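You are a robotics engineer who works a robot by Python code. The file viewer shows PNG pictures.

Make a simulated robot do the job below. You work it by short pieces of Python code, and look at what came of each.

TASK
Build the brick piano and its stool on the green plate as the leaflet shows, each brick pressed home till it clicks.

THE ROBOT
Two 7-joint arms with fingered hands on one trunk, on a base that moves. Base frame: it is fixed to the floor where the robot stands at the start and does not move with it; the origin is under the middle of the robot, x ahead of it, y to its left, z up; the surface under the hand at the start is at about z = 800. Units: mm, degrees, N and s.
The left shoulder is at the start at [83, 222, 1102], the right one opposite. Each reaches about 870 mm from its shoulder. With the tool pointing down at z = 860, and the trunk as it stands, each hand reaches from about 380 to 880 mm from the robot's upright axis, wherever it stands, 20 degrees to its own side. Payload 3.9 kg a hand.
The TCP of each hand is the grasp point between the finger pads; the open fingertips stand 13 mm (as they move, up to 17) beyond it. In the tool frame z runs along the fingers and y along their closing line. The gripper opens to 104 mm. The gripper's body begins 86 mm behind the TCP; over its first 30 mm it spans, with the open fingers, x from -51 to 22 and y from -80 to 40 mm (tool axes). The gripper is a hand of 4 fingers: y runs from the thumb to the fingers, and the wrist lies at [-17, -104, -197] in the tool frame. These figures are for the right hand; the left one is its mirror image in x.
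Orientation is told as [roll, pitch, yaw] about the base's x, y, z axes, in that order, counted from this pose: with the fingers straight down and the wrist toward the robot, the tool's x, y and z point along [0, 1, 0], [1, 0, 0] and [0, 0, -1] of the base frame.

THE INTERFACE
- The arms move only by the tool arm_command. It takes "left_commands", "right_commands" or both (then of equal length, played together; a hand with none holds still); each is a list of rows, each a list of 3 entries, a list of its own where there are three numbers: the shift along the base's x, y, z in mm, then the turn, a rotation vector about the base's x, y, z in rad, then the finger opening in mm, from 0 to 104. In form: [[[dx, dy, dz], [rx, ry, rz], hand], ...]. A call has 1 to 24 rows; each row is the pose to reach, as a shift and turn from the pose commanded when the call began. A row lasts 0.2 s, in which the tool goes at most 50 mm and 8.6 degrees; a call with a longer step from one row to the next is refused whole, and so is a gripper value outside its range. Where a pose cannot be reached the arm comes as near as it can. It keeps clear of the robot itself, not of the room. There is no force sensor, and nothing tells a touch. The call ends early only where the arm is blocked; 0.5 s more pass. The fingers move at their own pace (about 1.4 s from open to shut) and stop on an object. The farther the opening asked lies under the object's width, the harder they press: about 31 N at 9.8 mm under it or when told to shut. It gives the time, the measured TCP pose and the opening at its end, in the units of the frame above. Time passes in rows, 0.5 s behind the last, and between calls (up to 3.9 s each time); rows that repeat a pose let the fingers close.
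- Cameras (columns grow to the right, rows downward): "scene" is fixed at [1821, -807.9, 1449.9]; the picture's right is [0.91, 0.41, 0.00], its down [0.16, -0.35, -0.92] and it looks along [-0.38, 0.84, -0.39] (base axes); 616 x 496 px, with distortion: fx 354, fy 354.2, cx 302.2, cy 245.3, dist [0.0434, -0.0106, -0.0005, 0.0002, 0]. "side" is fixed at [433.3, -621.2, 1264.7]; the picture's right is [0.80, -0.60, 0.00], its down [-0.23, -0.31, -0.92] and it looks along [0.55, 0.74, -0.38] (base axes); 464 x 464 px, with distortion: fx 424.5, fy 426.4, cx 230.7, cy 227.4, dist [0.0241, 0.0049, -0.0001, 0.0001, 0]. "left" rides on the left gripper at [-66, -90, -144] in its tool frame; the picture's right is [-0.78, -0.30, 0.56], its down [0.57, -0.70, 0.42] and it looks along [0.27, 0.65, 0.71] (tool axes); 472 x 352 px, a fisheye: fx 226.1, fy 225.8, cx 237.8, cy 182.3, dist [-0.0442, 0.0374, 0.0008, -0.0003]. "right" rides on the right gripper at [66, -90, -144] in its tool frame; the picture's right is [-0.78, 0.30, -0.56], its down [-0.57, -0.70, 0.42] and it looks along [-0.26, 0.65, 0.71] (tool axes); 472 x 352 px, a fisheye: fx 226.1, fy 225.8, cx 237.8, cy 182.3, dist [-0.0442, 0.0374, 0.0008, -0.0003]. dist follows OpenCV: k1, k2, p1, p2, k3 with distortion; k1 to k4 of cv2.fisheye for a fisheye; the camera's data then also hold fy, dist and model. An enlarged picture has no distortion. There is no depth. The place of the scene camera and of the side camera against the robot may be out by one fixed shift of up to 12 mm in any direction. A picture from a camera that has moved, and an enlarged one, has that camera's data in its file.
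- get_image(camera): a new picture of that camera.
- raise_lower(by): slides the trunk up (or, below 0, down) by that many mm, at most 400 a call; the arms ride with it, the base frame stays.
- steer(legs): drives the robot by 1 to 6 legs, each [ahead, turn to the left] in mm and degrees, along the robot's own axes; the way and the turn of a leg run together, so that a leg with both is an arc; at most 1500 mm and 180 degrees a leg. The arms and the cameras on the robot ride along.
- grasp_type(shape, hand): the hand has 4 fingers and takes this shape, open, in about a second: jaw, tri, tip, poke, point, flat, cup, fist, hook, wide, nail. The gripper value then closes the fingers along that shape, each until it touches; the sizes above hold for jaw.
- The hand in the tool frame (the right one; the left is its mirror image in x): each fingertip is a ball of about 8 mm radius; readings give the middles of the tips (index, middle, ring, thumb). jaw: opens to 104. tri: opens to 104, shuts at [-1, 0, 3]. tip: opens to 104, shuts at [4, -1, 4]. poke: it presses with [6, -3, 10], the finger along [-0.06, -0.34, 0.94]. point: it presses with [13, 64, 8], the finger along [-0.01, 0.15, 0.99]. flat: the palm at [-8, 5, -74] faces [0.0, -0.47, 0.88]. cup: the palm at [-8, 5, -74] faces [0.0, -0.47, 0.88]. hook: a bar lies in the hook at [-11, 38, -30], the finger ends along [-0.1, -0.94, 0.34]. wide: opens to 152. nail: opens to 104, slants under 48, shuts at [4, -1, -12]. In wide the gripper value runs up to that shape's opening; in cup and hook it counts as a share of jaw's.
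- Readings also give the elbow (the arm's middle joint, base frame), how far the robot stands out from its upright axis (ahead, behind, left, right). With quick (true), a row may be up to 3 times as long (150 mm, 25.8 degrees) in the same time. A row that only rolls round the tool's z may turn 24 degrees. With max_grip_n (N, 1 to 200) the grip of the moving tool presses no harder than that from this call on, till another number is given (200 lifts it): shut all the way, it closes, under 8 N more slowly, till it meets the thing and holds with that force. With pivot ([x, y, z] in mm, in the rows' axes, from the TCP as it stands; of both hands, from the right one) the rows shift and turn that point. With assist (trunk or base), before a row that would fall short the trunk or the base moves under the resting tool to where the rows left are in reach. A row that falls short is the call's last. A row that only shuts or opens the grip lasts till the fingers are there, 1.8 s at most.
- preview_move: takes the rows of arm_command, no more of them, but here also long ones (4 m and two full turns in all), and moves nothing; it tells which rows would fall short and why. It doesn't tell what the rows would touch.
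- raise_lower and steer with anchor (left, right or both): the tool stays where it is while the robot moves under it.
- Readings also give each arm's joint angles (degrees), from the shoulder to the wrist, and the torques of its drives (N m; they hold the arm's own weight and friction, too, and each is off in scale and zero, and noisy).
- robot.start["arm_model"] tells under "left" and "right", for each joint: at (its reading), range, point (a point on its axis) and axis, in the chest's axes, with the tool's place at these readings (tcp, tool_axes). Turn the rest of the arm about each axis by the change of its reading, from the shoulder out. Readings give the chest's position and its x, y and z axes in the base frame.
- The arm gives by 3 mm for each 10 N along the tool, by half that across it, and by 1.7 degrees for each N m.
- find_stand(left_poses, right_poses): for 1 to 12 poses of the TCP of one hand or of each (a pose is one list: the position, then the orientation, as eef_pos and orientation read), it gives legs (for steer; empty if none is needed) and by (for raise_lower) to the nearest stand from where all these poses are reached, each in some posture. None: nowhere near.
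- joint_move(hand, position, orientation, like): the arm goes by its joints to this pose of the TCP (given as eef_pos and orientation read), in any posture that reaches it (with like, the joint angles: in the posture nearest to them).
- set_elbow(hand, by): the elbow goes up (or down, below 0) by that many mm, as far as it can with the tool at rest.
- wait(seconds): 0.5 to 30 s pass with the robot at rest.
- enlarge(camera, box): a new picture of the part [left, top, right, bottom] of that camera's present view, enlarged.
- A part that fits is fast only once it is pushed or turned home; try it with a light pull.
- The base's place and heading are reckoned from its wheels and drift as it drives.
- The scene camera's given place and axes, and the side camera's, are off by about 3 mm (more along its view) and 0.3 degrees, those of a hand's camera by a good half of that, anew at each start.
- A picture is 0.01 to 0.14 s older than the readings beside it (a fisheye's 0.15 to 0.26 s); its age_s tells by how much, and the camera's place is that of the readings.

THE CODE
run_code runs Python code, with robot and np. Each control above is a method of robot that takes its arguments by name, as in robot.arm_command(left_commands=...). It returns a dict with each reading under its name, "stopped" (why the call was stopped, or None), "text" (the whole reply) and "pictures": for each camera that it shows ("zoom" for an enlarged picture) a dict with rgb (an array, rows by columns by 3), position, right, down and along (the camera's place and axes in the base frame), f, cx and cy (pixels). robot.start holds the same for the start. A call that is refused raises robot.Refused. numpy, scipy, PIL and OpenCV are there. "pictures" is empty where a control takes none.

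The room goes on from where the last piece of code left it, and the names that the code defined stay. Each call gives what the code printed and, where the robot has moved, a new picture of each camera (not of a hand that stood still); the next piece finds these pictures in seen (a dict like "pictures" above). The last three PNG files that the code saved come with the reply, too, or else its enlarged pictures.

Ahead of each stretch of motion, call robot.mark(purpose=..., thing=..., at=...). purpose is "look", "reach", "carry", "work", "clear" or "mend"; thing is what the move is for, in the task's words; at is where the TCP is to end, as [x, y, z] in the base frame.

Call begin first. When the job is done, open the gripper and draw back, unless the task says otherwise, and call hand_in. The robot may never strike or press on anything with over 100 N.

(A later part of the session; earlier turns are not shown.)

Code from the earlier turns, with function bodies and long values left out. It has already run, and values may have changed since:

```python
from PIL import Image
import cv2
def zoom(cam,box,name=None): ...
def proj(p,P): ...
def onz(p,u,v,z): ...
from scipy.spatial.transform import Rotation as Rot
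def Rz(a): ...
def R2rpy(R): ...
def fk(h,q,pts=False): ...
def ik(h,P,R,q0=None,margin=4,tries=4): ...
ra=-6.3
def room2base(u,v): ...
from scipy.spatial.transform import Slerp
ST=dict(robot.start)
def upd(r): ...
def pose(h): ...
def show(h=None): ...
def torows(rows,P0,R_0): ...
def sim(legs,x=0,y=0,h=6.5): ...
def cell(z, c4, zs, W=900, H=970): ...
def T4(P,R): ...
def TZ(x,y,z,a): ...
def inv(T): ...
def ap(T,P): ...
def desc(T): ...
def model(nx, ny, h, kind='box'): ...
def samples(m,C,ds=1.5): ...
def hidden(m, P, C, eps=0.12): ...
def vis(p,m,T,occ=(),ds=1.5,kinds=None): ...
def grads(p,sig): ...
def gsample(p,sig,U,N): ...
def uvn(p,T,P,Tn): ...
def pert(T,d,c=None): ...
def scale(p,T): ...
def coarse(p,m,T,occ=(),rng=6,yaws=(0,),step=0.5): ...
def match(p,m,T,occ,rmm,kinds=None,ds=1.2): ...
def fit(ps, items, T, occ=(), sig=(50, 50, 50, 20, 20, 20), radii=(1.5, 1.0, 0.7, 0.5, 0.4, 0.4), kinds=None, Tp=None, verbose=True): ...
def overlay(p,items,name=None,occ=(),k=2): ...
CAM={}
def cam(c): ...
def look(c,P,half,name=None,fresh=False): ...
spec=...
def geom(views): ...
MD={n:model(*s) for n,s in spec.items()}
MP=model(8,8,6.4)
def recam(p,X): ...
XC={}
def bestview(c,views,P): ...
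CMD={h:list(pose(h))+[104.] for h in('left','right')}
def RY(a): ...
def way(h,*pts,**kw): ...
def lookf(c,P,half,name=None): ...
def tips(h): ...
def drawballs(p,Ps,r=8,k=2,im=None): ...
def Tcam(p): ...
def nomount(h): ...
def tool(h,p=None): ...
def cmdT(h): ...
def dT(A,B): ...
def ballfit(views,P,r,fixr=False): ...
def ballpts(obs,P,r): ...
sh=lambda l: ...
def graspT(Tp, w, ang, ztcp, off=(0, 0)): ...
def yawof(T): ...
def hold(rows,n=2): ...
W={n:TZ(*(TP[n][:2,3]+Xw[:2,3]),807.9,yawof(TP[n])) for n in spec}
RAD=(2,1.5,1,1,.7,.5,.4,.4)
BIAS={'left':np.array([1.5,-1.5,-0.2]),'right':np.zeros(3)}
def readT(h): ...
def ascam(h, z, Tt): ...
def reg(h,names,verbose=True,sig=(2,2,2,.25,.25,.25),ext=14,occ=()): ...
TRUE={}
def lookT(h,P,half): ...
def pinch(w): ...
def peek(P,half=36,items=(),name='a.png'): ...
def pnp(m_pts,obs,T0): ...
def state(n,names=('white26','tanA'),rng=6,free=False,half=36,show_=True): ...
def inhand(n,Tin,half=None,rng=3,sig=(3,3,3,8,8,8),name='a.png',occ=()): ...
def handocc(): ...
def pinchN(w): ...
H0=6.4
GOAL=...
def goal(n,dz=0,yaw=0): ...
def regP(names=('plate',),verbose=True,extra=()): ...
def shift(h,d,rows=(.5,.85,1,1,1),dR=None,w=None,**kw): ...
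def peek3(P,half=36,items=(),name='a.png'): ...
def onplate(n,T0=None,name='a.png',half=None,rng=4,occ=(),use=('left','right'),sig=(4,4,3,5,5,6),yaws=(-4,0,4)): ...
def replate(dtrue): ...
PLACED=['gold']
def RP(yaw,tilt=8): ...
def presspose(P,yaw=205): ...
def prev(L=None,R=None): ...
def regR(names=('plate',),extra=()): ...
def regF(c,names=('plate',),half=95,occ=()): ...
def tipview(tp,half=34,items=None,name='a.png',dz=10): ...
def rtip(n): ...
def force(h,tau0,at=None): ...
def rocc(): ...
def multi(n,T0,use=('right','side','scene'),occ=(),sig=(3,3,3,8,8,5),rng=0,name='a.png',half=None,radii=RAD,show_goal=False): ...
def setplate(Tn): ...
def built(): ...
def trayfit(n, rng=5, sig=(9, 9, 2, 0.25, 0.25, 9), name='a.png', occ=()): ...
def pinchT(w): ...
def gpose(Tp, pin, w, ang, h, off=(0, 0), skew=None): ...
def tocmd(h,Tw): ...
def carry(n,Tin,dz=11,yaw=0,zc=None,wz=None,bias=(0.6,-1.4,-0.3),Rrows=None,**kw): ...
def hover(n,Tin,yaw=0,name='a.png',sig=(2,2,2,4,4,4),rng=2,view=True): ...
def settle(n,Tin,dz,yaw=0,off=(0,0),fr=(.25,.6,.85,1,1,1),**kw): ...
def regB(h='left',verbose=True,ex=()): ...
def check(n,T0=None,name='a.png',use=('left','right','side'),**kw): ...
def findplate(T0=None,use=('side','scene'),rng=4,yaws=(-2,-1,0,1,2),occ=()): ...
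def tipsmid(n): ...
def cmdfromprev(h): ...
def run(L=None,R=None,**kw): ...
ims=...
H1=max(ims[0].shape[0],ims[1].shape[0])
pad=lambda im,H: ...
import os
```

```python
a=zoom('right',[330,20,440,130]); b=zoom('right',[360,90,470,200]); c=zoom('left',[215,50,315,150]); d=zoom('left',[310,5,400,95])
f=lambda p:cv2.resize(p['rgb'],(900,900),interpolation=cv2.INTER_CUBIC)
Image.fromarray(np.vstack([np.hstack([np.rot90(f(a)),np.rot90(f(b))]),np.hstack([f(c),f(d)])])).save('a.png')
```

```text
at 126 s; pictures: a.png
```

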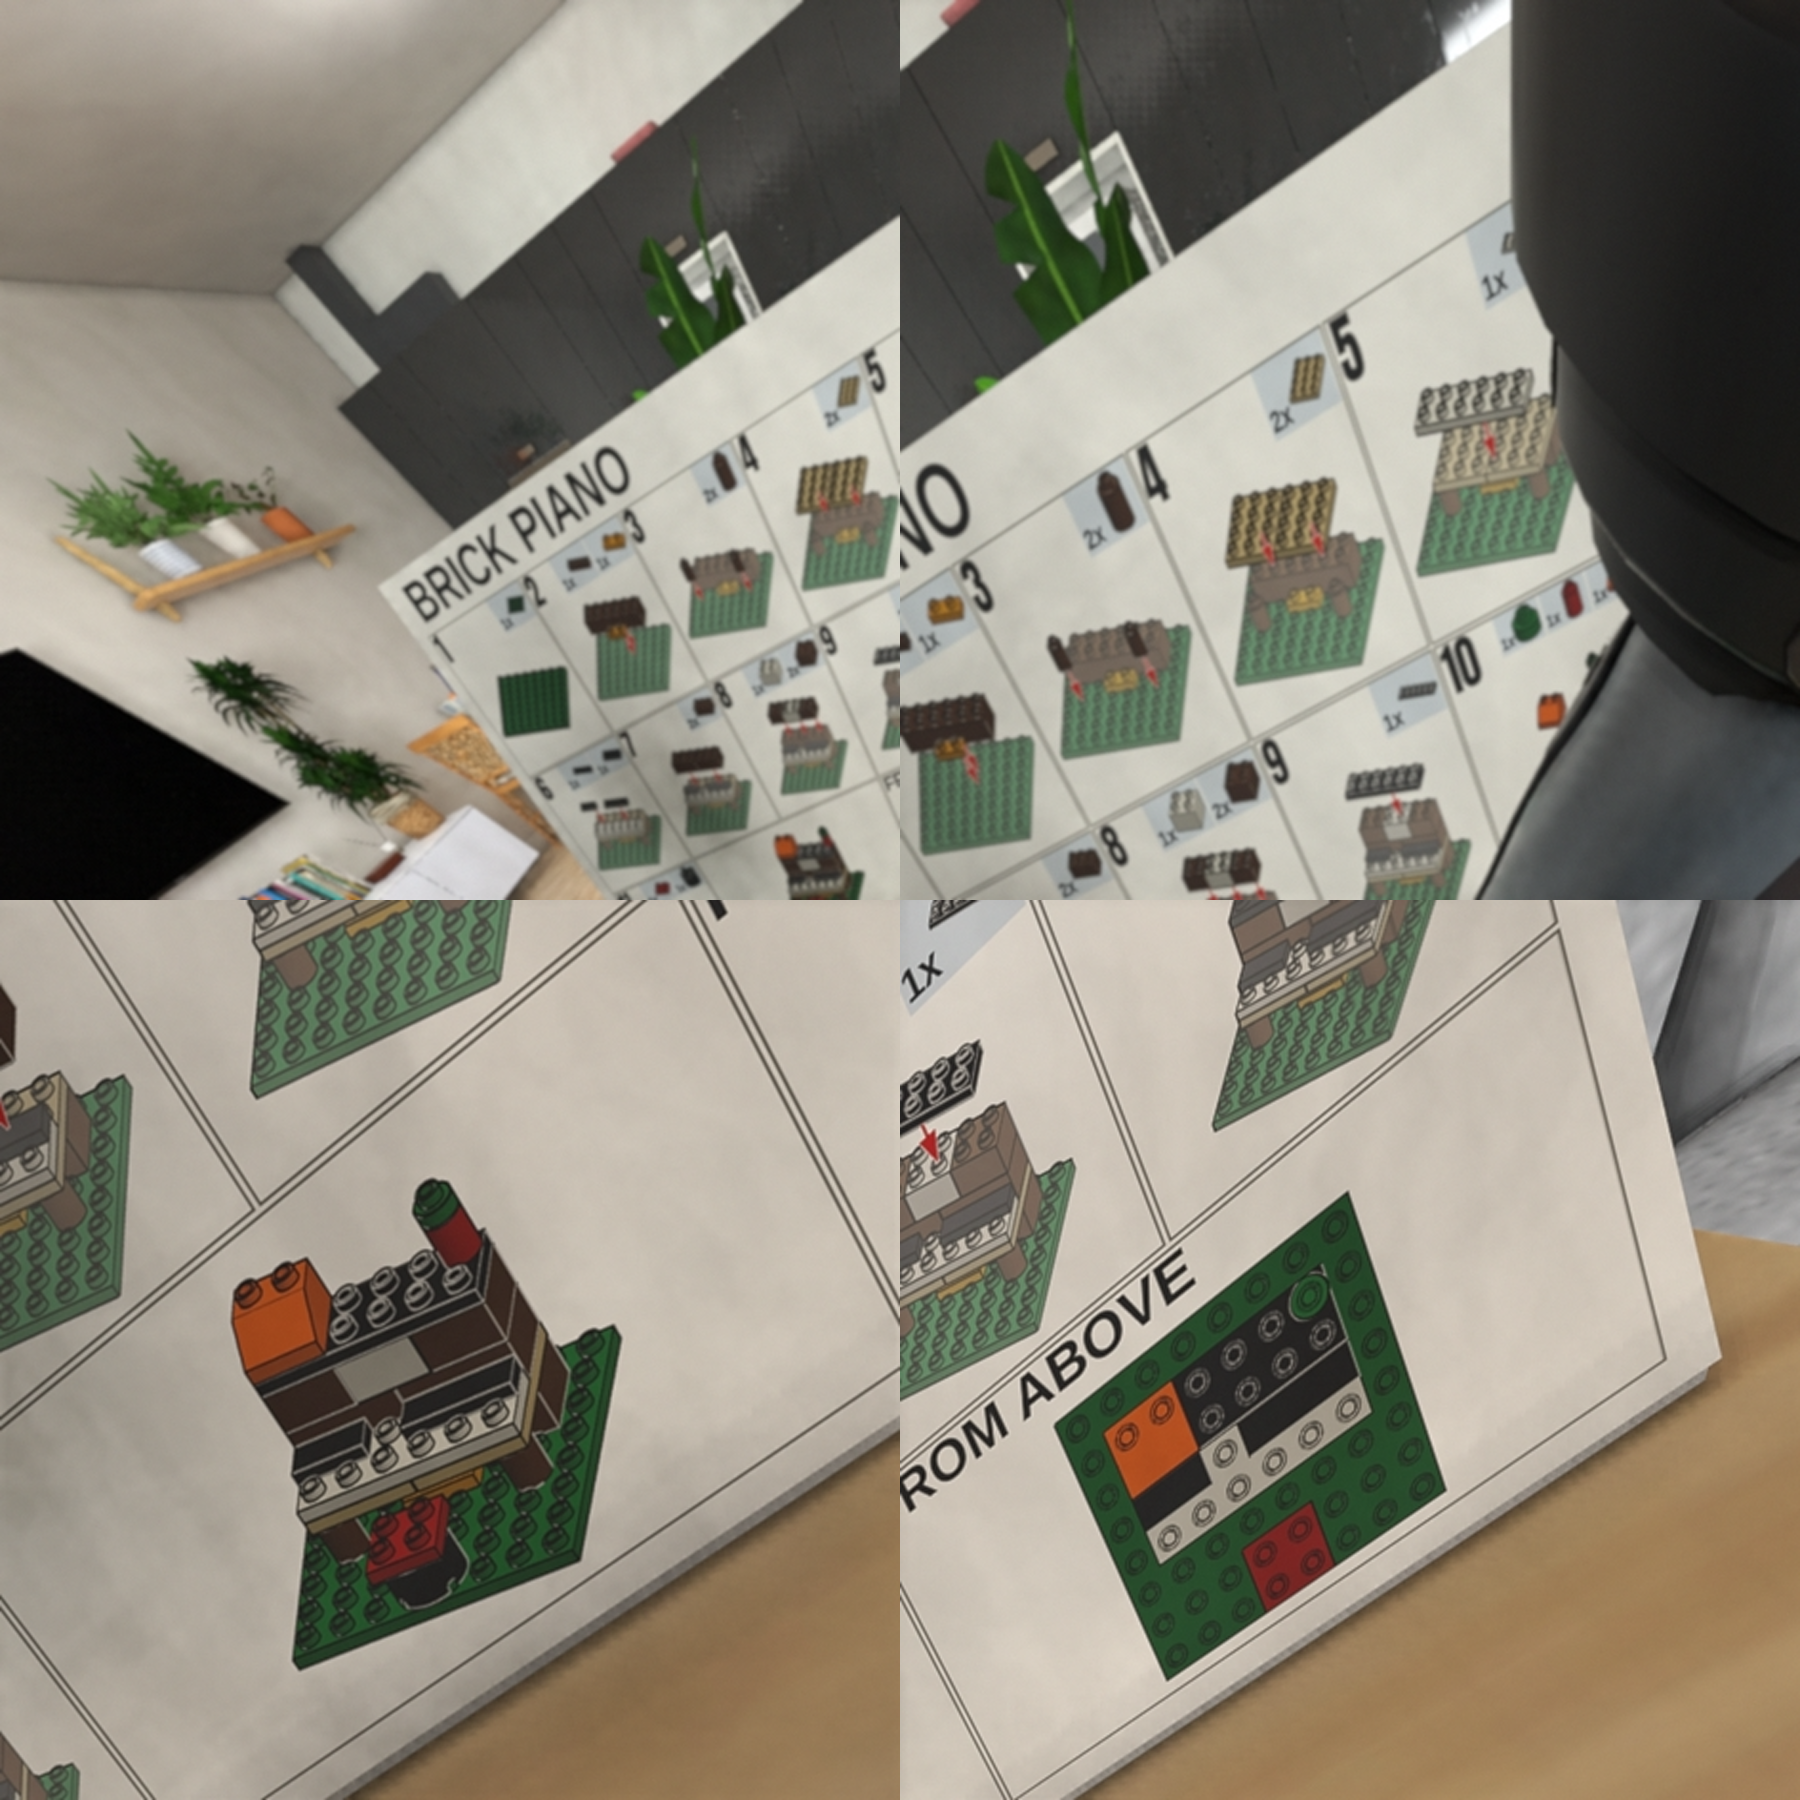

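```python
print(XC)
z=lookf('scene',[1250,250,150],450)
im=cv2.resize(z['rgb'],None,fx=2,fy=2,interpolation=cv2.INTER_CUBIC)
def dr(P,c):
    uv=proj(z,P)*2
    for u,v in uv: cv2.circle(im,(int(u),int(v)),2,c,-1)
b=np.array([1345.4,226.7,0])
for r,c in((250,(255,0,0)),(300,(255,255,0)),(350,(0,255,0))):
    dr([b+[r*np.cos(t),r*np.sin(t),130] for t in np.linspace(0,2*np.pi,80)],c)
Image.fromarray(im).save('a.png'); print(robot.start['stands out'])
```

```text
{'side': array([[  0.99740945,   0.07186128,   0.00321559,  45.05572203],
       [ -0.07186544,   0.99741362,   0.00119752, 124.05167957],
       [ -0.00312122,  -0.0014255 ,   0.99999411,  -2.35982436],
       [  0.        ,   0.        ,   0.        ,   1.        ]]), 'scene': array([[  0.99755838,   0.06983738,  -0.00016086,  39.57766192],
       [ -0.06983755,   0.99755677,  -0.00178858, 131.50367228],
       [  0.00003555,   0.00179545,   0.99999839,  -5.26756758],
       [  0.        ,   0.        ,   0.        ,   1.        ]])}
[625.0, 235.0, 529.0, 550.0]
at 126 s; pictures: a.png
```

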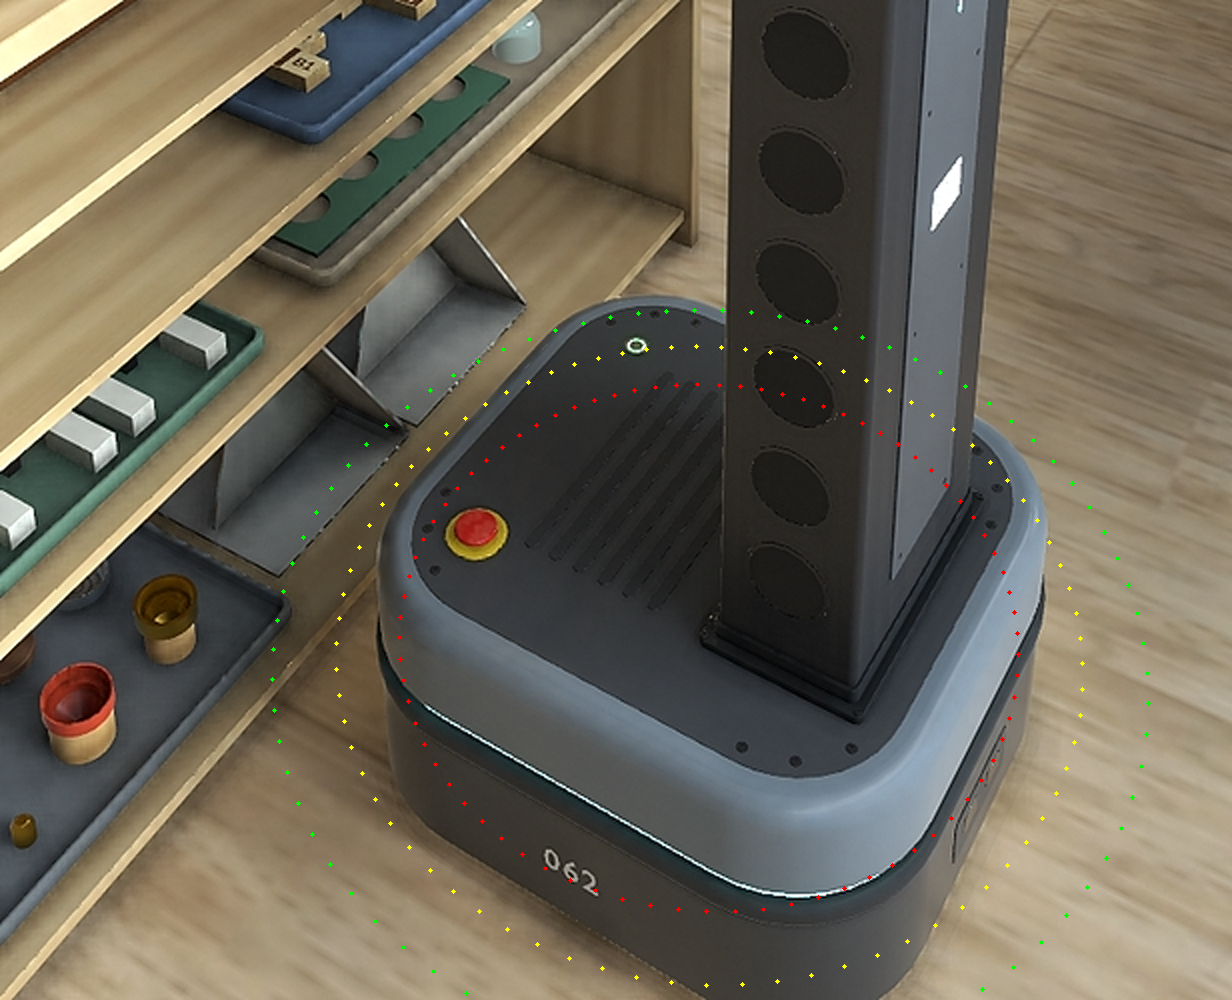

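```python
print(ra)
for u,v in((485,-295),(1085,-295),(1085,940),(485,940),(1085,300)):
    P=np.r_[room2base(u,v),800]; print(ap(inv(XC['scene']),P).round())
for u,v in((770,1230),(1110,1060),(760,1550),(1100,1170),(800,1790),(770,680),(1400,1450)):
    pass
# base outline at the light strip
for zz in (200,230):
    print(zz,[ (onz(z,u/2,v/2,zz)[:2]-b[:2]).round().tolist() for u,v in((380,660),(430,712),(600,815),(790,897),(920,850),(1040,620))])
print([onz(z,u/2,v/2,0).round().tolist() for u,v in((695,245),)])
```

```text
-6.3
[ 443. -447.  806.]
[1042. -471.  806.]
[1092.  763.  804.]
[492. 787. 804.]
[1066.  124.  805.]
200 [[-172.0, -211.0], [-114.0, -230.0], [35.0, -241.0], [175.0, -232.0], [240.0, -161.0], [256.0, 57.0]]
230 [[-156.0, -230.0], [-99.0, -249.0], [46.0, -260.0], [183.0, -252.0], [246.0, -182.0], [262.0, 31.0]]
[[1066.0, 760.0, 0.0]]
at 126 s; pictures: none, as the robot has not moved
```

```python
def chk(bx,by,hd,cz,lst,h='left'):
    Rc=Rz(hd); c=np.array([bx,by,cz])+Rc@[-3,-1,0]
    for n,P,yaw in lst:
        e,q=ik(h,Rc.T@(np.array(P,float)-c),Rc.T@RY(yaw),q0=[60,35,-60,95,50,-85,90] if h=='left' else ST['right_joint angles'])
        print(n,yaw,round(e,1),q.round())
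lst=[('plate',[830,530,830],197),('plateH',[830,530,920],197),('plate',[830,530,830],107),('plateH',[830,530,920],107),('leg2',[928,-214,822],170),('leg1',[926,-165,822],155),('red22',[528,29,830],215),('b22a',[564,155,826],200),('b22b',[609,-111,826],180),('tile12',[627,-182,830],190),('white22',[744,-228,826],190),('orange',[691,-188,826],176),('red11',[624,283,826],180),('b23b',[874,-173,826],157)]
chk(1362,224,161,1197,lst)
```

```text
plate 197 0.0 [ 69.  -0. -81.  59.  36. -90. 114.]
plateH 197 0.0 [ 79.   7. -80.  70.  45. -97. 115.]
plate 107 0.0 [ 63.  23. -75.  79.  56. -44.  20.]
plateH 107 0.0 [ 67.  27. -68.  87.  59. -54.  20.]
leg2 170 0.0 [ 23. 126. -89. 126. 121.  15. -16.]
leg1 155 0.0 [ 32. 126. -97. 129. 101.  12. -11.]
red22 215 0.0 [ 56.  47. -67.  50.  42. -60.  83.]
b22a 200 0.0 [ 55.  45. -68.  64.  37. -62.  84.]
b22b 180 0.0 [ 21.  71. -35.  77.  54. -41.  36.]
tile12 190 0.0 [ 15.  76. -33.  77.  54. -39.  44.]
white22 190 0.0 [-23.  64.   9.  97.  45. -46.  35.]
orange 176 0.0 [ -8.  80. -14.  89.  64. -33.  25.]
red11 180 0.0 [ 55.  40. -69.  74.  32. -62.  78.]
b23b 157 0.0 [ 24. 122. -83. 122. 102.   8.  -6.]
at 126 s; pictures: none, as the robot has not moved
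```

```python
robot.mark(purpose='reach',thing='brown round leg brick',at=[926,-165,826])
r=upd(robot.steer(legs=[[-15,-16]],anchor='both')); print(r['text']); CAM.clear()
```

```text
time: 129.6
left_eef_pos: [834.4, 440.8, 884.1]
left_orientation: [-0.1, 0.0, -175.3]
left_width: 23.1
left_shape: tip
left_fingertips: [[-7.7, 18.3, 4.4], [10.9, -2.7, -46.2], [29.5, -7.5, -53.7], [0.3, -19.7, 3.2]]
left_joint angles: [78.2, 30.2, -91.6, 100.0, 44.6, -86.6, 118.4]
left_joint torques: [16.21, 2.64, 8.92, 0.51, -1.28, -0.26, -0.04]
left_elbow: [923.0, 91.5, 1169.5]
right_eef_pos: [884.2, 694.1, 875.2]
right_orientation: [0.2, 7.9, -134.9]
right_width: 95.8
right_shape: point
right_fingertips: [[12.3, 62.7, -0.7], [-11.2, -6.7, -56.2], [-30.2, -9.7, -61.9], [18.3, 29.7, -25.5]]
right_joint angles: [30.3, 34.3, -8.1, 85.5, 61.0, -91.0, -46.5]
right_joint torques: [12.92, 9.05, 7.61, 7.63, -0.13, 0.27, -0.06]
right_elbow: [1251.6, 649.9, 1011.8]
trunk travel left (down, up): [-651.0, 289.0]
robot x, y, heading: [1363.2, 226.0, 160.8]
stands out: [670.0, 235.0, 335.0, 439.0]
chest position: [1364.4, 224.1, 1196.7]
chest axes: [[-0.9435, 0.3312, -0.0001], [-0.3312, -0.9435, 0.0], [-0.0001, 0.0001, 1.0]]
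at 130 s; pictures: scene, side
```

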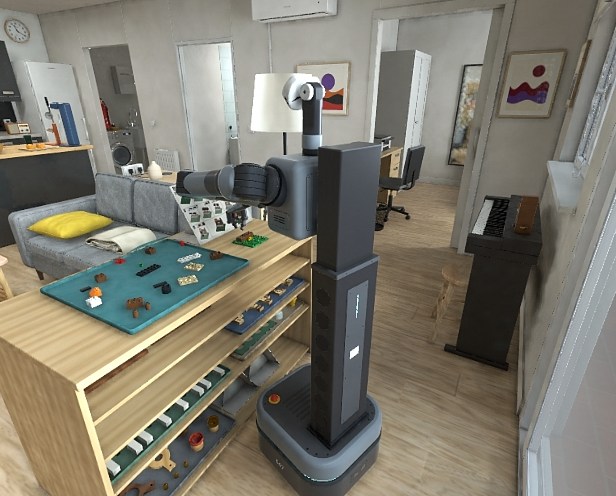

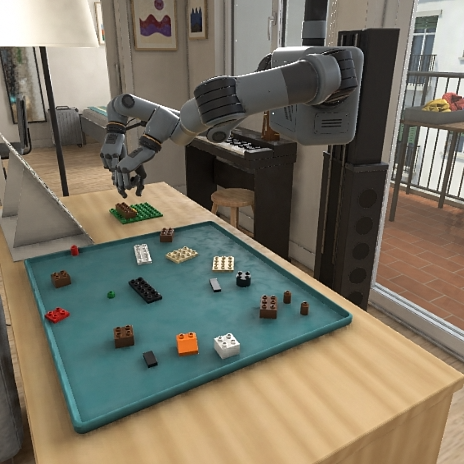

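```python
for h in('left','right'):
    Pc,Rc=cmdfromprev(h); print(h,Pc.round(1),np.round(R2rpy(Rc),2),'old',CMD[h][0],np.round(R2rpy(CMD[h][1]),2),BIAS[h])
for h in('left','right'):
    cam(h); T0=readT(h); print(h,'cam-implied - read',dT(tool(h),T4(*pose(h))))
    z=look(h,W['plate'][:3,3]+[0,0,8],90)
    it=[(MD[n],inv(W['plate'])@W[n]) for n in ['plate']+PLACED]
    T=coarse(z,MP,W['plate'],rng=8,step=.7,yaws=(-1,0,1),occ=[(MD[k],W[k]) for k in PLACED]); T=fit(z,it,T,sig=(8,8,3,.3,.3,3),radii=(2,1.5,1.2,1,.7,.5))
    print(h,desc(T),dT(T,W['plate']))
cam('left')
for n in('white26','tanA','b23a','tanB'):
    try:
        z=look('left',W[n][:3,3],60); T=coarse(z,MD[n],W[n],rng=8,step=.7,yaws=(-1,0,1)); T=fit(z,MD[n],T,sig=(8,8,.1,.1,.1,3),radii=(2,1.5,1.2,1,.7,.5)); print(n,dT(T,W[n]))
    except Exception as e: print(n,e)
```

```text
left [834.7 441.6 885.3] [  -0.84   -0.17 -175.79] old [835. 440. 885.] [   0.    0. -175.] [ 0.7 -1.5 -0.6]
right [885.9 692.3 875.8] [   1.11    8.67 -135.44] old [885. 690. 875.] [   0.    8. -135.] [ 0.1 -0.5  1.9]
left cam-implied - read [ 0.51  0.31  1.5  -0.11 -0.02  0.14]
  fit n 3214/3440 med|r| 0.27 px sd [0.04 0.03 0.11 0.12 0.13 0.04]
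left [859.78 494.57 801.79  -0.22   0.22  -0.57] [-0.89  2.29  1.48 -0.23  0.23 -0.13]
right cam-implied - read [ 0.7  -0.71 -0.96  0.25 -0.01  0.  ]
  fit n 3114/3435 med|r| 0.55 px sd [0.08 0.15 0.16 0.08 0.08 0.05]
right [863.13 494.18 798.72  -0.02  -0.31  -0.11] [ 2.46  1.9  -1.59 -0.04 -0.3   0.33]
  fit n 405/821 med|r| 0.50 px sd [0.1  0.19 0.1  0.1  0.1  0.15]
white26 [-2.72 -1.07  0.02 -0.02  0.01  0.15]
  fit n 704/762 med|r| 0.59 px sd [0.07 0.19 0.1  0.09 0.09 0.19]
tanA [-2.09 -2.45  0.05 -0.11  0.03 -0.06]
  fit n 428/476 med|r| 0.41 px sd [0.07 0.16 0.1  0.09 0.09 0.18]
b23a [-1.95 -1.32  0.03 -0.01  0.02 -0.31]
  fit n 690/751 med|r| 0.63 px sd [0.06 0.24 0.1  0.08 0.09 0.15]
tanB [-2.   -3.5   0.06 -0.13 -0.04 -0.12]
at 130 s; pictures: scene, side, 545_zoom.png, 546_zoom.png, 547_zoom.png
```

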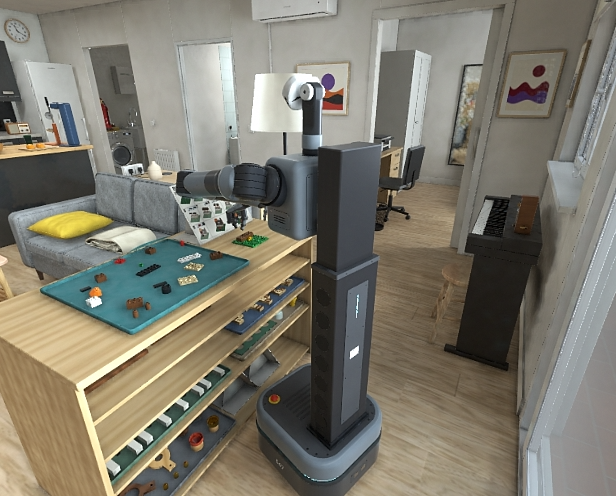

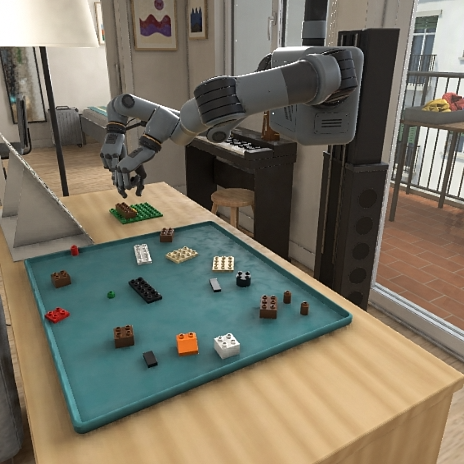

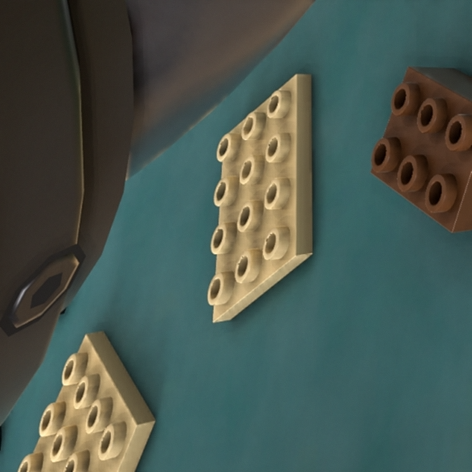

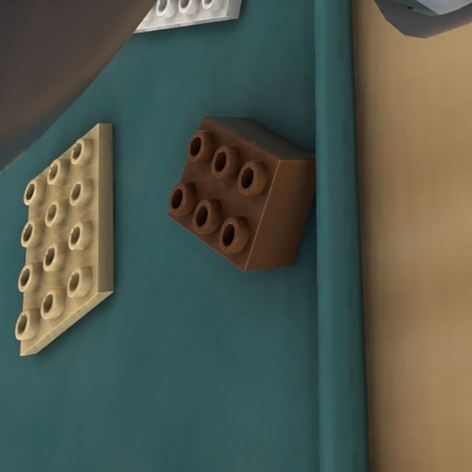

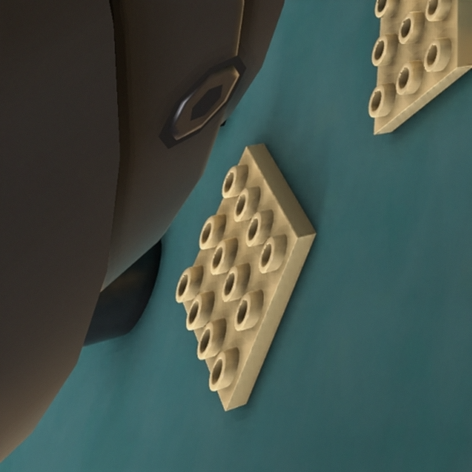

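```python
CMD['left']=[np.array([834.6,441.0,884.7]),RY(184.8),24.]
CMD['right']=[np.array([885.4,692.2,875.3]),RP(225),104.]
HD=160.8
def force(h,tau0,at=None):
    q=ST[h+'_joint angles']; p,r,J=fk(h,q,True); p=p+(r@at if at is not None else 0)
    M=np.array([np.cross(a,p-c)/1000 for c,a in J])
    F=np.linalg.lstsq(M[:5],-(np.array(ST[h+'_joint torques'])-tau0)[:5],rcond=None)[0]; return (Rz(HD)@F).round(1)
for n in('leg1','leg2','red11','green'): W[n]=TZ(*W[n][:3,3],0)
LB=np.array([0.6,-1.4,-0.3])
Tg=gpose(W['leg1'],pinchT,24,140,14.5); print(desc(Tg),yawof(Tg))
Pg=Tg[:3,3]-LB; Rg=Tg[:3,:3]; print(R2rpy(Rg))
L=way('left',([860,330,890],RY(178),24),(Pg+[0,40,52],Rg,24),(Pg+[0,0,26],Rg,24),vmax=47)
print(len(L))
robot.mark(purpose='reach',thing='brown round leg brick',at=Pg.round().tolist())
assert prev(L); run(hold(L,2)); show('left')
T=state('leg1',names=('b23b',),half=45)
```

```text
[ 923.52 -168.73  826.02 -180.      0.   -117.42] -117.42453450025559
[  0.          0.        152.5754655]
15
left hand would fall short: row 10, 11, 12, 13, 14, 15 (row 10: the arm would meet the robot's body; short by 38.0 mm and 2.0 degrees; another posture of the arm reaches the last pose; with assist the robot looks for a place from which the rows are in reach)
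left fingertips at the last pose, as now bent (base frame): [[910.0, -151.0, 848.0], [921.0, -178.0, 898.0], [916.0, -197.0, 906.0], [941.0, -176.0, 849.0]]
Traceback (most recent call last):
  File "code99", line 16, in <module>
    assert prev(L); run(hold(L,2)); show('left')
           ~~~~^^^
AssertionError
at 130 s; pictures: scene, side
```

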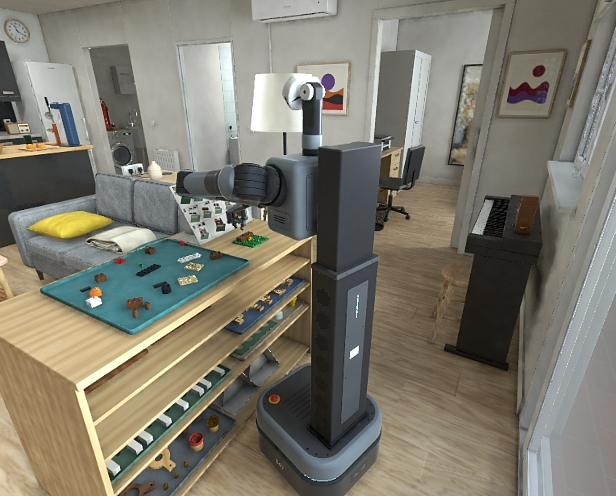

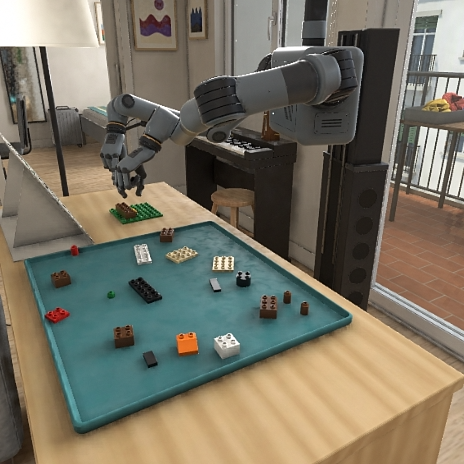

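```python
for hd in (140,150,165,180,200,215,225):
    Tg=gpose(W['leg1'],pinchT,24,hd,14.5); Pg=Tg[:3,3]-LB; Rg=Tg[:3,:3]
    L=way('left',([860,330,890],RY(185),24),(Pg+[0,40,52],Rg,24),(Pg+[0,0,26],Rg,24),(Pg,Rg,24),vmax=47)
    t=robot.preview_move(left_commands=torows(L,*CMD['left'][:2]))['text']; print(hd,len(L),t.split('\n')[0][:200])
```

```text
140 16 left hand would fall short: row 10, 11, 12, 13, 14, 15, 16 (row 10: the arm would meet the robot's body; short by 26.0 mm and 2.0 degrees; another posture of the arm reaches the last pose; with assist
150 16 left hand would fall short: row 10, 11, 12, 13, 14, 15, 16 (row 10: the arm would meet the robot's body; short by 23.0 mm and 1.0 degrees; another posture of the arm reaches the last pose; with assist
165 16 left hand would fall short: row 10, 11, 12, 13, 14, 15, 16 (row 10: the arm would meet the robot's body; short by 9.0 mm and 0.0 degrees; another posture of the arm reaches the last pose; with assist 
180 16 left hand would fall short: row 11, 12, 13, 14, 15 (row 11: the arm would meet the robot's body; short by 26.0 mm and 0.0 degrees; another posture of the arm reaches the last pose; with assist the rob
200 16 every row is in reach
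215 16 every row is in reach
225 16 every row is in reach
at 130 s; pictures: scene, side
```

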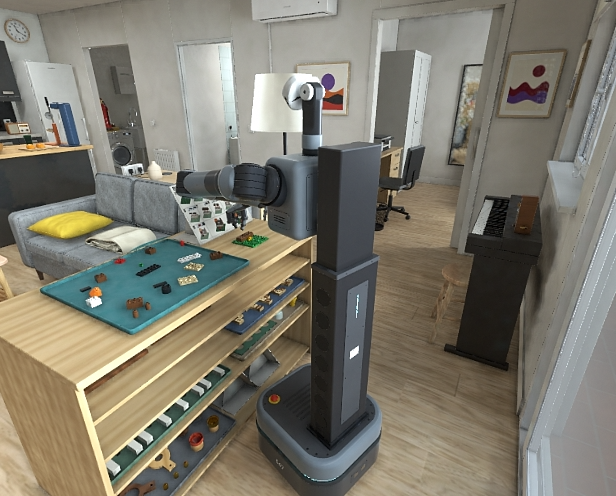

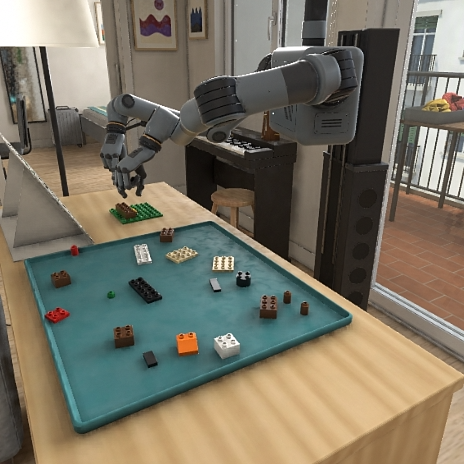

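```python
Tg=gpose(W['leg2'],pinchT,24,205,14.5); Pg=Tg[:3,3]-LB; Rg=Tg[:3,:3]; print(R2rpy(Rg))
L=way('left',([845,330,890],RY(190),24),(Pg+[-10,50,54],Rg,24),(Pg+[0,0,26],Rg,24),vmax=47)
robot.mark(purpose='reach',thing='brown round leg brick',at=Pg.round().tolist())
assert prev(L); run(hold(L,2)); show('left')
T=state('leg2',names=('b23b',),half=45)
```

```text
[   0.           0.        -142.4245345]
every row is in reach
left meas [ 934.7 -216.3  853.6] -cmd [ 4.7 -0.2  1.3] [ 0.3 -0.1 -0.3] w 24.0 23.1 tips [-7.7, 18.3, 4.4] [0.3, -19.7, 3.2] t 134.2
left [934.7, -216.3, 853.6] [-0.2, 0.3, -142.7] w 23.1 q [-48.8, 30.2, 25.4, 132.7, 15.6, -67.6, 53.3] elb [1374.9, -154.1, 1032.7]
t 134.2 base [1363.2, 226.0, 160.8] chest [1364.0, 223.9, 1197.3] out [670.0, 235.0, 614.0, 440.0]
  fit n 331/489 med|r| 0.72 px sd [0.2  0.16 0.34 0.21 0.19 0.12]
  true-camimplied [ 3.04 -5.16 -0.97  0.17  0.14  0.02] true-cmd [ 8.21 -6.06  0.94  0.42 -0.03 -0.2 ] true-read [ 3.5  -5.9  -0.33  0.08  0.08  0.07]
  fit n 122/135 med|r| 0.47 px sd [0.07 0.11 0.1  0.1  0.1  9.  ]
leg2 [ 929.67 -212.84  807.9    -0.      0.01   -0.  ] moved [ 1.17  0.75  0.   -0.    0.01 -0.  ]
tips in part frame [[-10.7, -14.3, 40.9], [24.4, 2.4, 42.3]] torq [-1.56, 5.91, 6.57, 6.59, -1.33, 0.45, 0.06]
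at 134 s; pictures: scene, left, side, a.png
```

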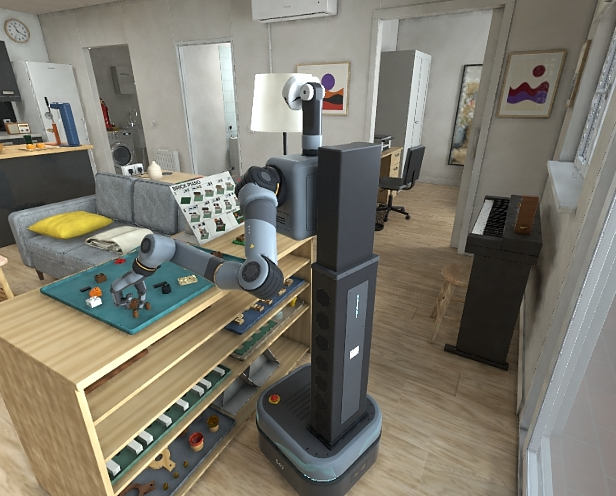

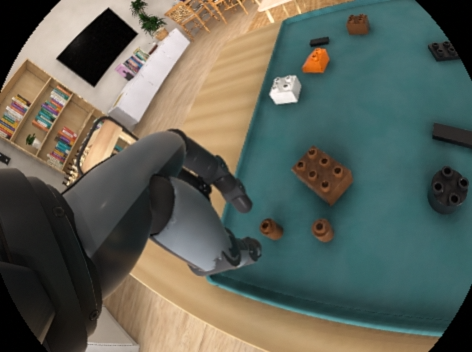

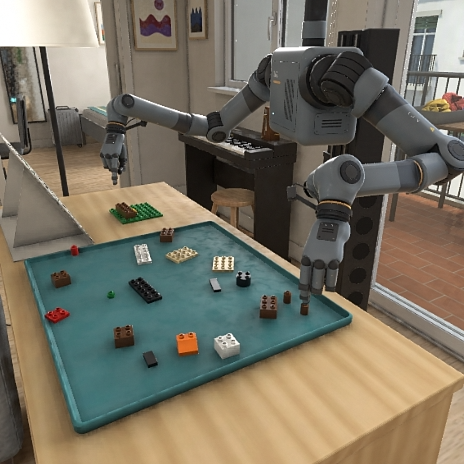

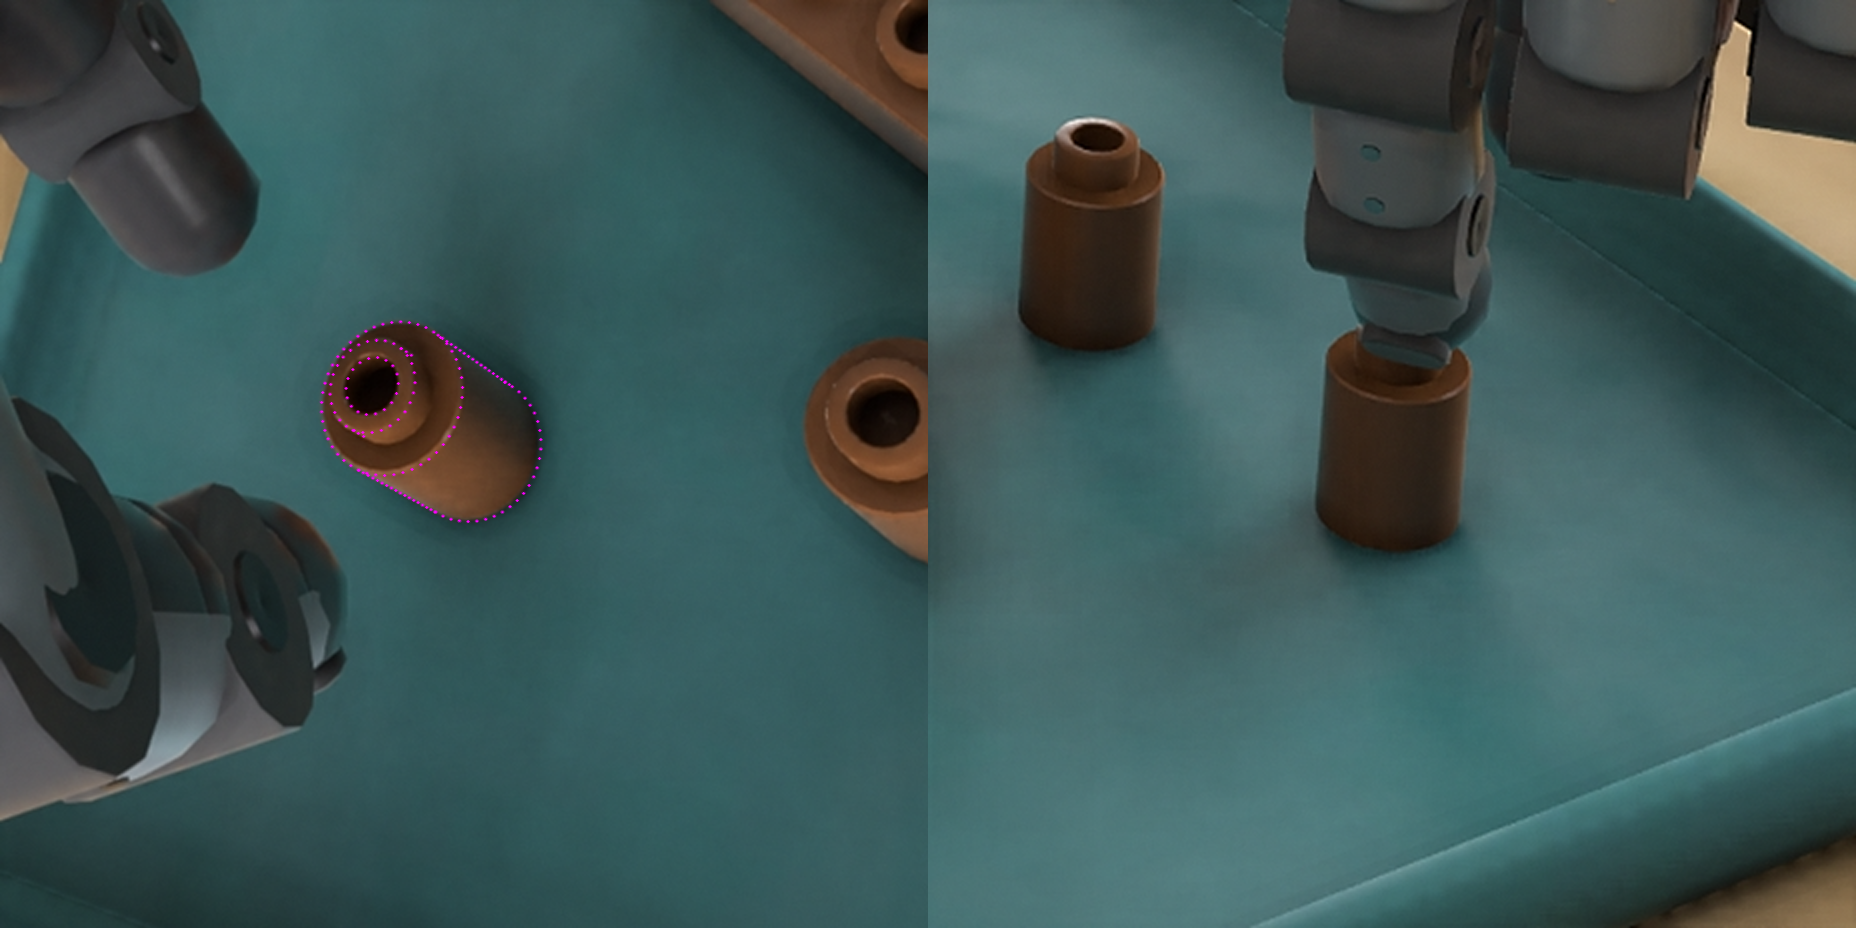

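```python
BI=[(np.array([835,440,885.]),np.array([.6,-1.4,-.3])),(CMD['left'][0].copy(),TRUE['left'][:3,3]-CMD['left'][0])]
def midpose(T,pin,w,h,R=None,off=(0,0)):
    i,t=pin(w); R=TRUE['left'][:3,:3] if R is None else R
    return T4(ap(T,[off[0],off[1],0])+[0,0,h]-R@((i+t)/2),R)
def descend(Tw,fr=((.6,.15),(1,.45),(1,.75),(1,.93),(1,1),(1,1)),w=None):
    Pc,Rc=tocmd('left',Tw); P,R_,w0=CMD['left']; w=w0 if w is None else w; print('step',(Pc-P).round(1))
    sl=Slerp([0,1],Rot.from_matrix([R_,Rc]))
    return [(P+(Pc-P)*[a,a,b],sl(a).as_matrix(),w) for a,b in fr]
W['leg2']=TZ(*T[:3,3],0)
L=descend(midpose(W['leg2'],pinchT,6,15))
assert prev(L); run(hold(L,1))
T=state('leg2',names=('b23b',),half=36,rng=2)
```

```text
step [ -7.1   5.6 -26.9]
every row is in reach
left meas [ 924.5 -211.3  825.9] -cmd [ 1.6 -0.8  0.4] [ 0.3 -0.1 -0.3] w 24.0 23.1 tips [-7.7, 18.3, 4.4] [0.3, -19.7, 3.2] t 135.7
  fit n 477/486 med|r| 0.31 px sd [0.11 0.09 0.17 0.14 0.14 0.08]
  true-camimplied [ 2.9  -5.44 -0.86  0.06 -0.11  0.09] true-cmd [ 3.67 -6.92 -0.4   0.23 -0.03 -0.18] true-read [ 2.02 -6.15 -0.84 -0.11  0.09  0.1 ]
  fit n 119/134 med|r| 0.73 px sd [0.07 0.11 0.1  0.1  0.1  9.  ]
leg2 [ 928.26 -214.44  807.9    -0.      0.      9.  ] moved [-1.4  -1.61  0.   -0.    0.    9.  ]
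tips in part frame [[-21.9, -4.6, 12.7], [15.3, 6.4, 14.0]] torq [-1.31, 6.05, 6.19, 6.88, -1.17, 0.55, 0.03]
at 136 s; pictures: scene, left, side, a.png
```

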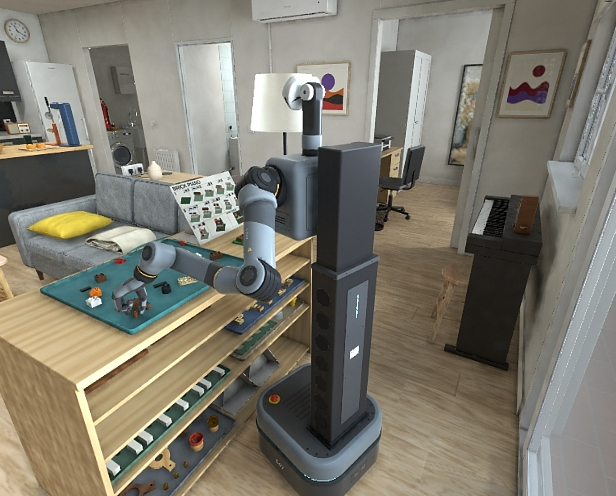

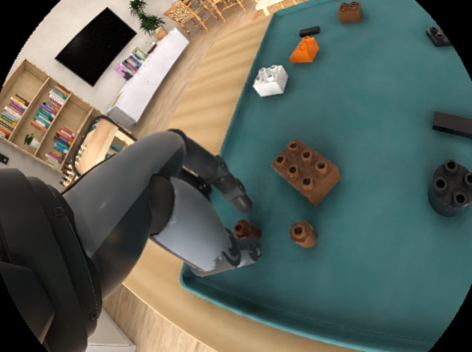

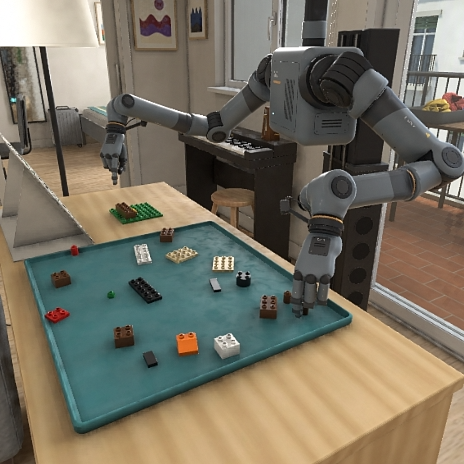

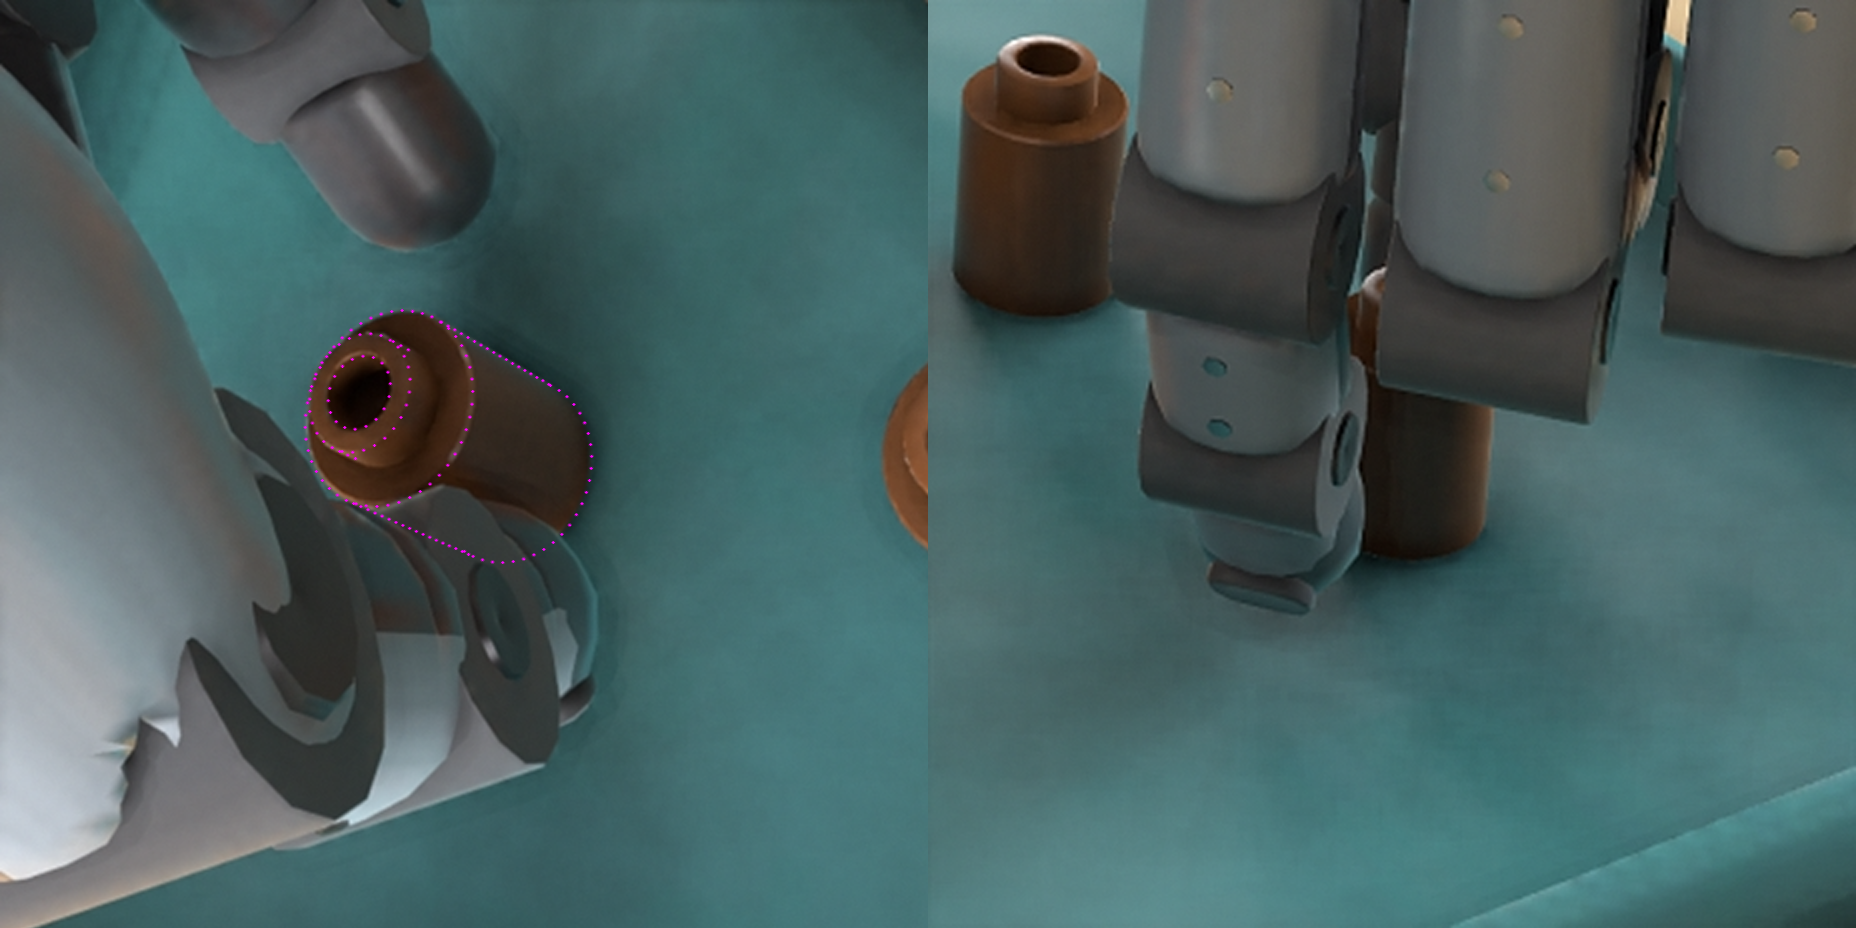

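```python
W['leg2']=TZ(*T[:3,3],0)
L=descend(midpose(W['leg2'],pinchT,6,15),fr=((1,1),)*3); run(L)
def tl(n,ref,rng=2,name='a.png',half=None,sig=None,w=None,pin=pinchT):
    # register on a neighbour, then fit the part on the tray floor
    oc=[(handocc(),readT('left'))]
    Tt=reg('left',list(ref),occ=oc,sig=(6,6,3,.25,.25,.25)); oc=[(handocc(),Tt)]; rd=spec[n][3]=='round' and spec[n][0]==1
    a=lookT('left',W[n][:3,3]+[0,0,MD[n]['h']*.6],half or max(MD[n]['nx'],MD[n]['ny'])*8+18)
    T=coarse(a,MD[n],W[n],occ=oc,rng=rng,yaws=(0,) if rd else (-3,0,3)); T=fit(a,MD[n],T,occ=oc,sig=sig or (9,9,.1,.1,.1,.01 if rd else 9),radii=RAD)
    tp=ap(inv(T)@Tt,np.array(ST['left_fingertips'])[[0,3]])
    print(n,desc(T),'moved',dT(T,W[n]),'\n tips in part frame',tp.round(1).tolist(),'mid',tp.mean(0).round(1))
    if w is not None: print(' mid at w',ap(inv(T)@Tt,np.mean(pin(w),0)).round(1))
    if name: overlay(a,[(MD[n],T)],name,occ=oc)
    W[n]=T; return T
T=tl('leg2',['b23b'],w=6,name=None)
```

```text
step [ 3.1 -0.7  1.4]
left meas [ 925.1 -211.2  826.7] -cmd [-0.9  0.1 -0.1] [ 0.3 -0.  -0.3] w 24.0 23.1 tips [-7.7, 18.3, 4.4] [0.3, -19.7, 3.2] t 136.4
  fit n 478/486 med|r| 0.31 px sd [0.11 0.09 0.17 0.14 0.14 0.08]
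  true-camimplied [ 2.92 -6.42 -0.99  0.04  0.01  0.05] true-cmd [ 2.86 -6.81  0.43  0.27 -0.04 -0.23] true-read [ 3.76 -6.87  0.54 -0.01 -0.01  0.04]
  fit n 97/99 med|r| 0.81 px sd [0.06 0.09 0.1  0.1  0.1  0.01]
leg2 [ 928.2  -214.4   807.91   -0.     -0.     -0.  ] moved [-0.06  0.04  0.   -0.   -0.   -0.  ] 
 tips in part frame [[-18.6, -8.6, 14.9], [16.5, 8.1, 16.2]] mid [-1.  -0.3 15.5]
 mid at w [-0.7  0.1 15.8]
at 136 s; pictures: scene, side, 577_zoom.png, 578_zoom.png
```

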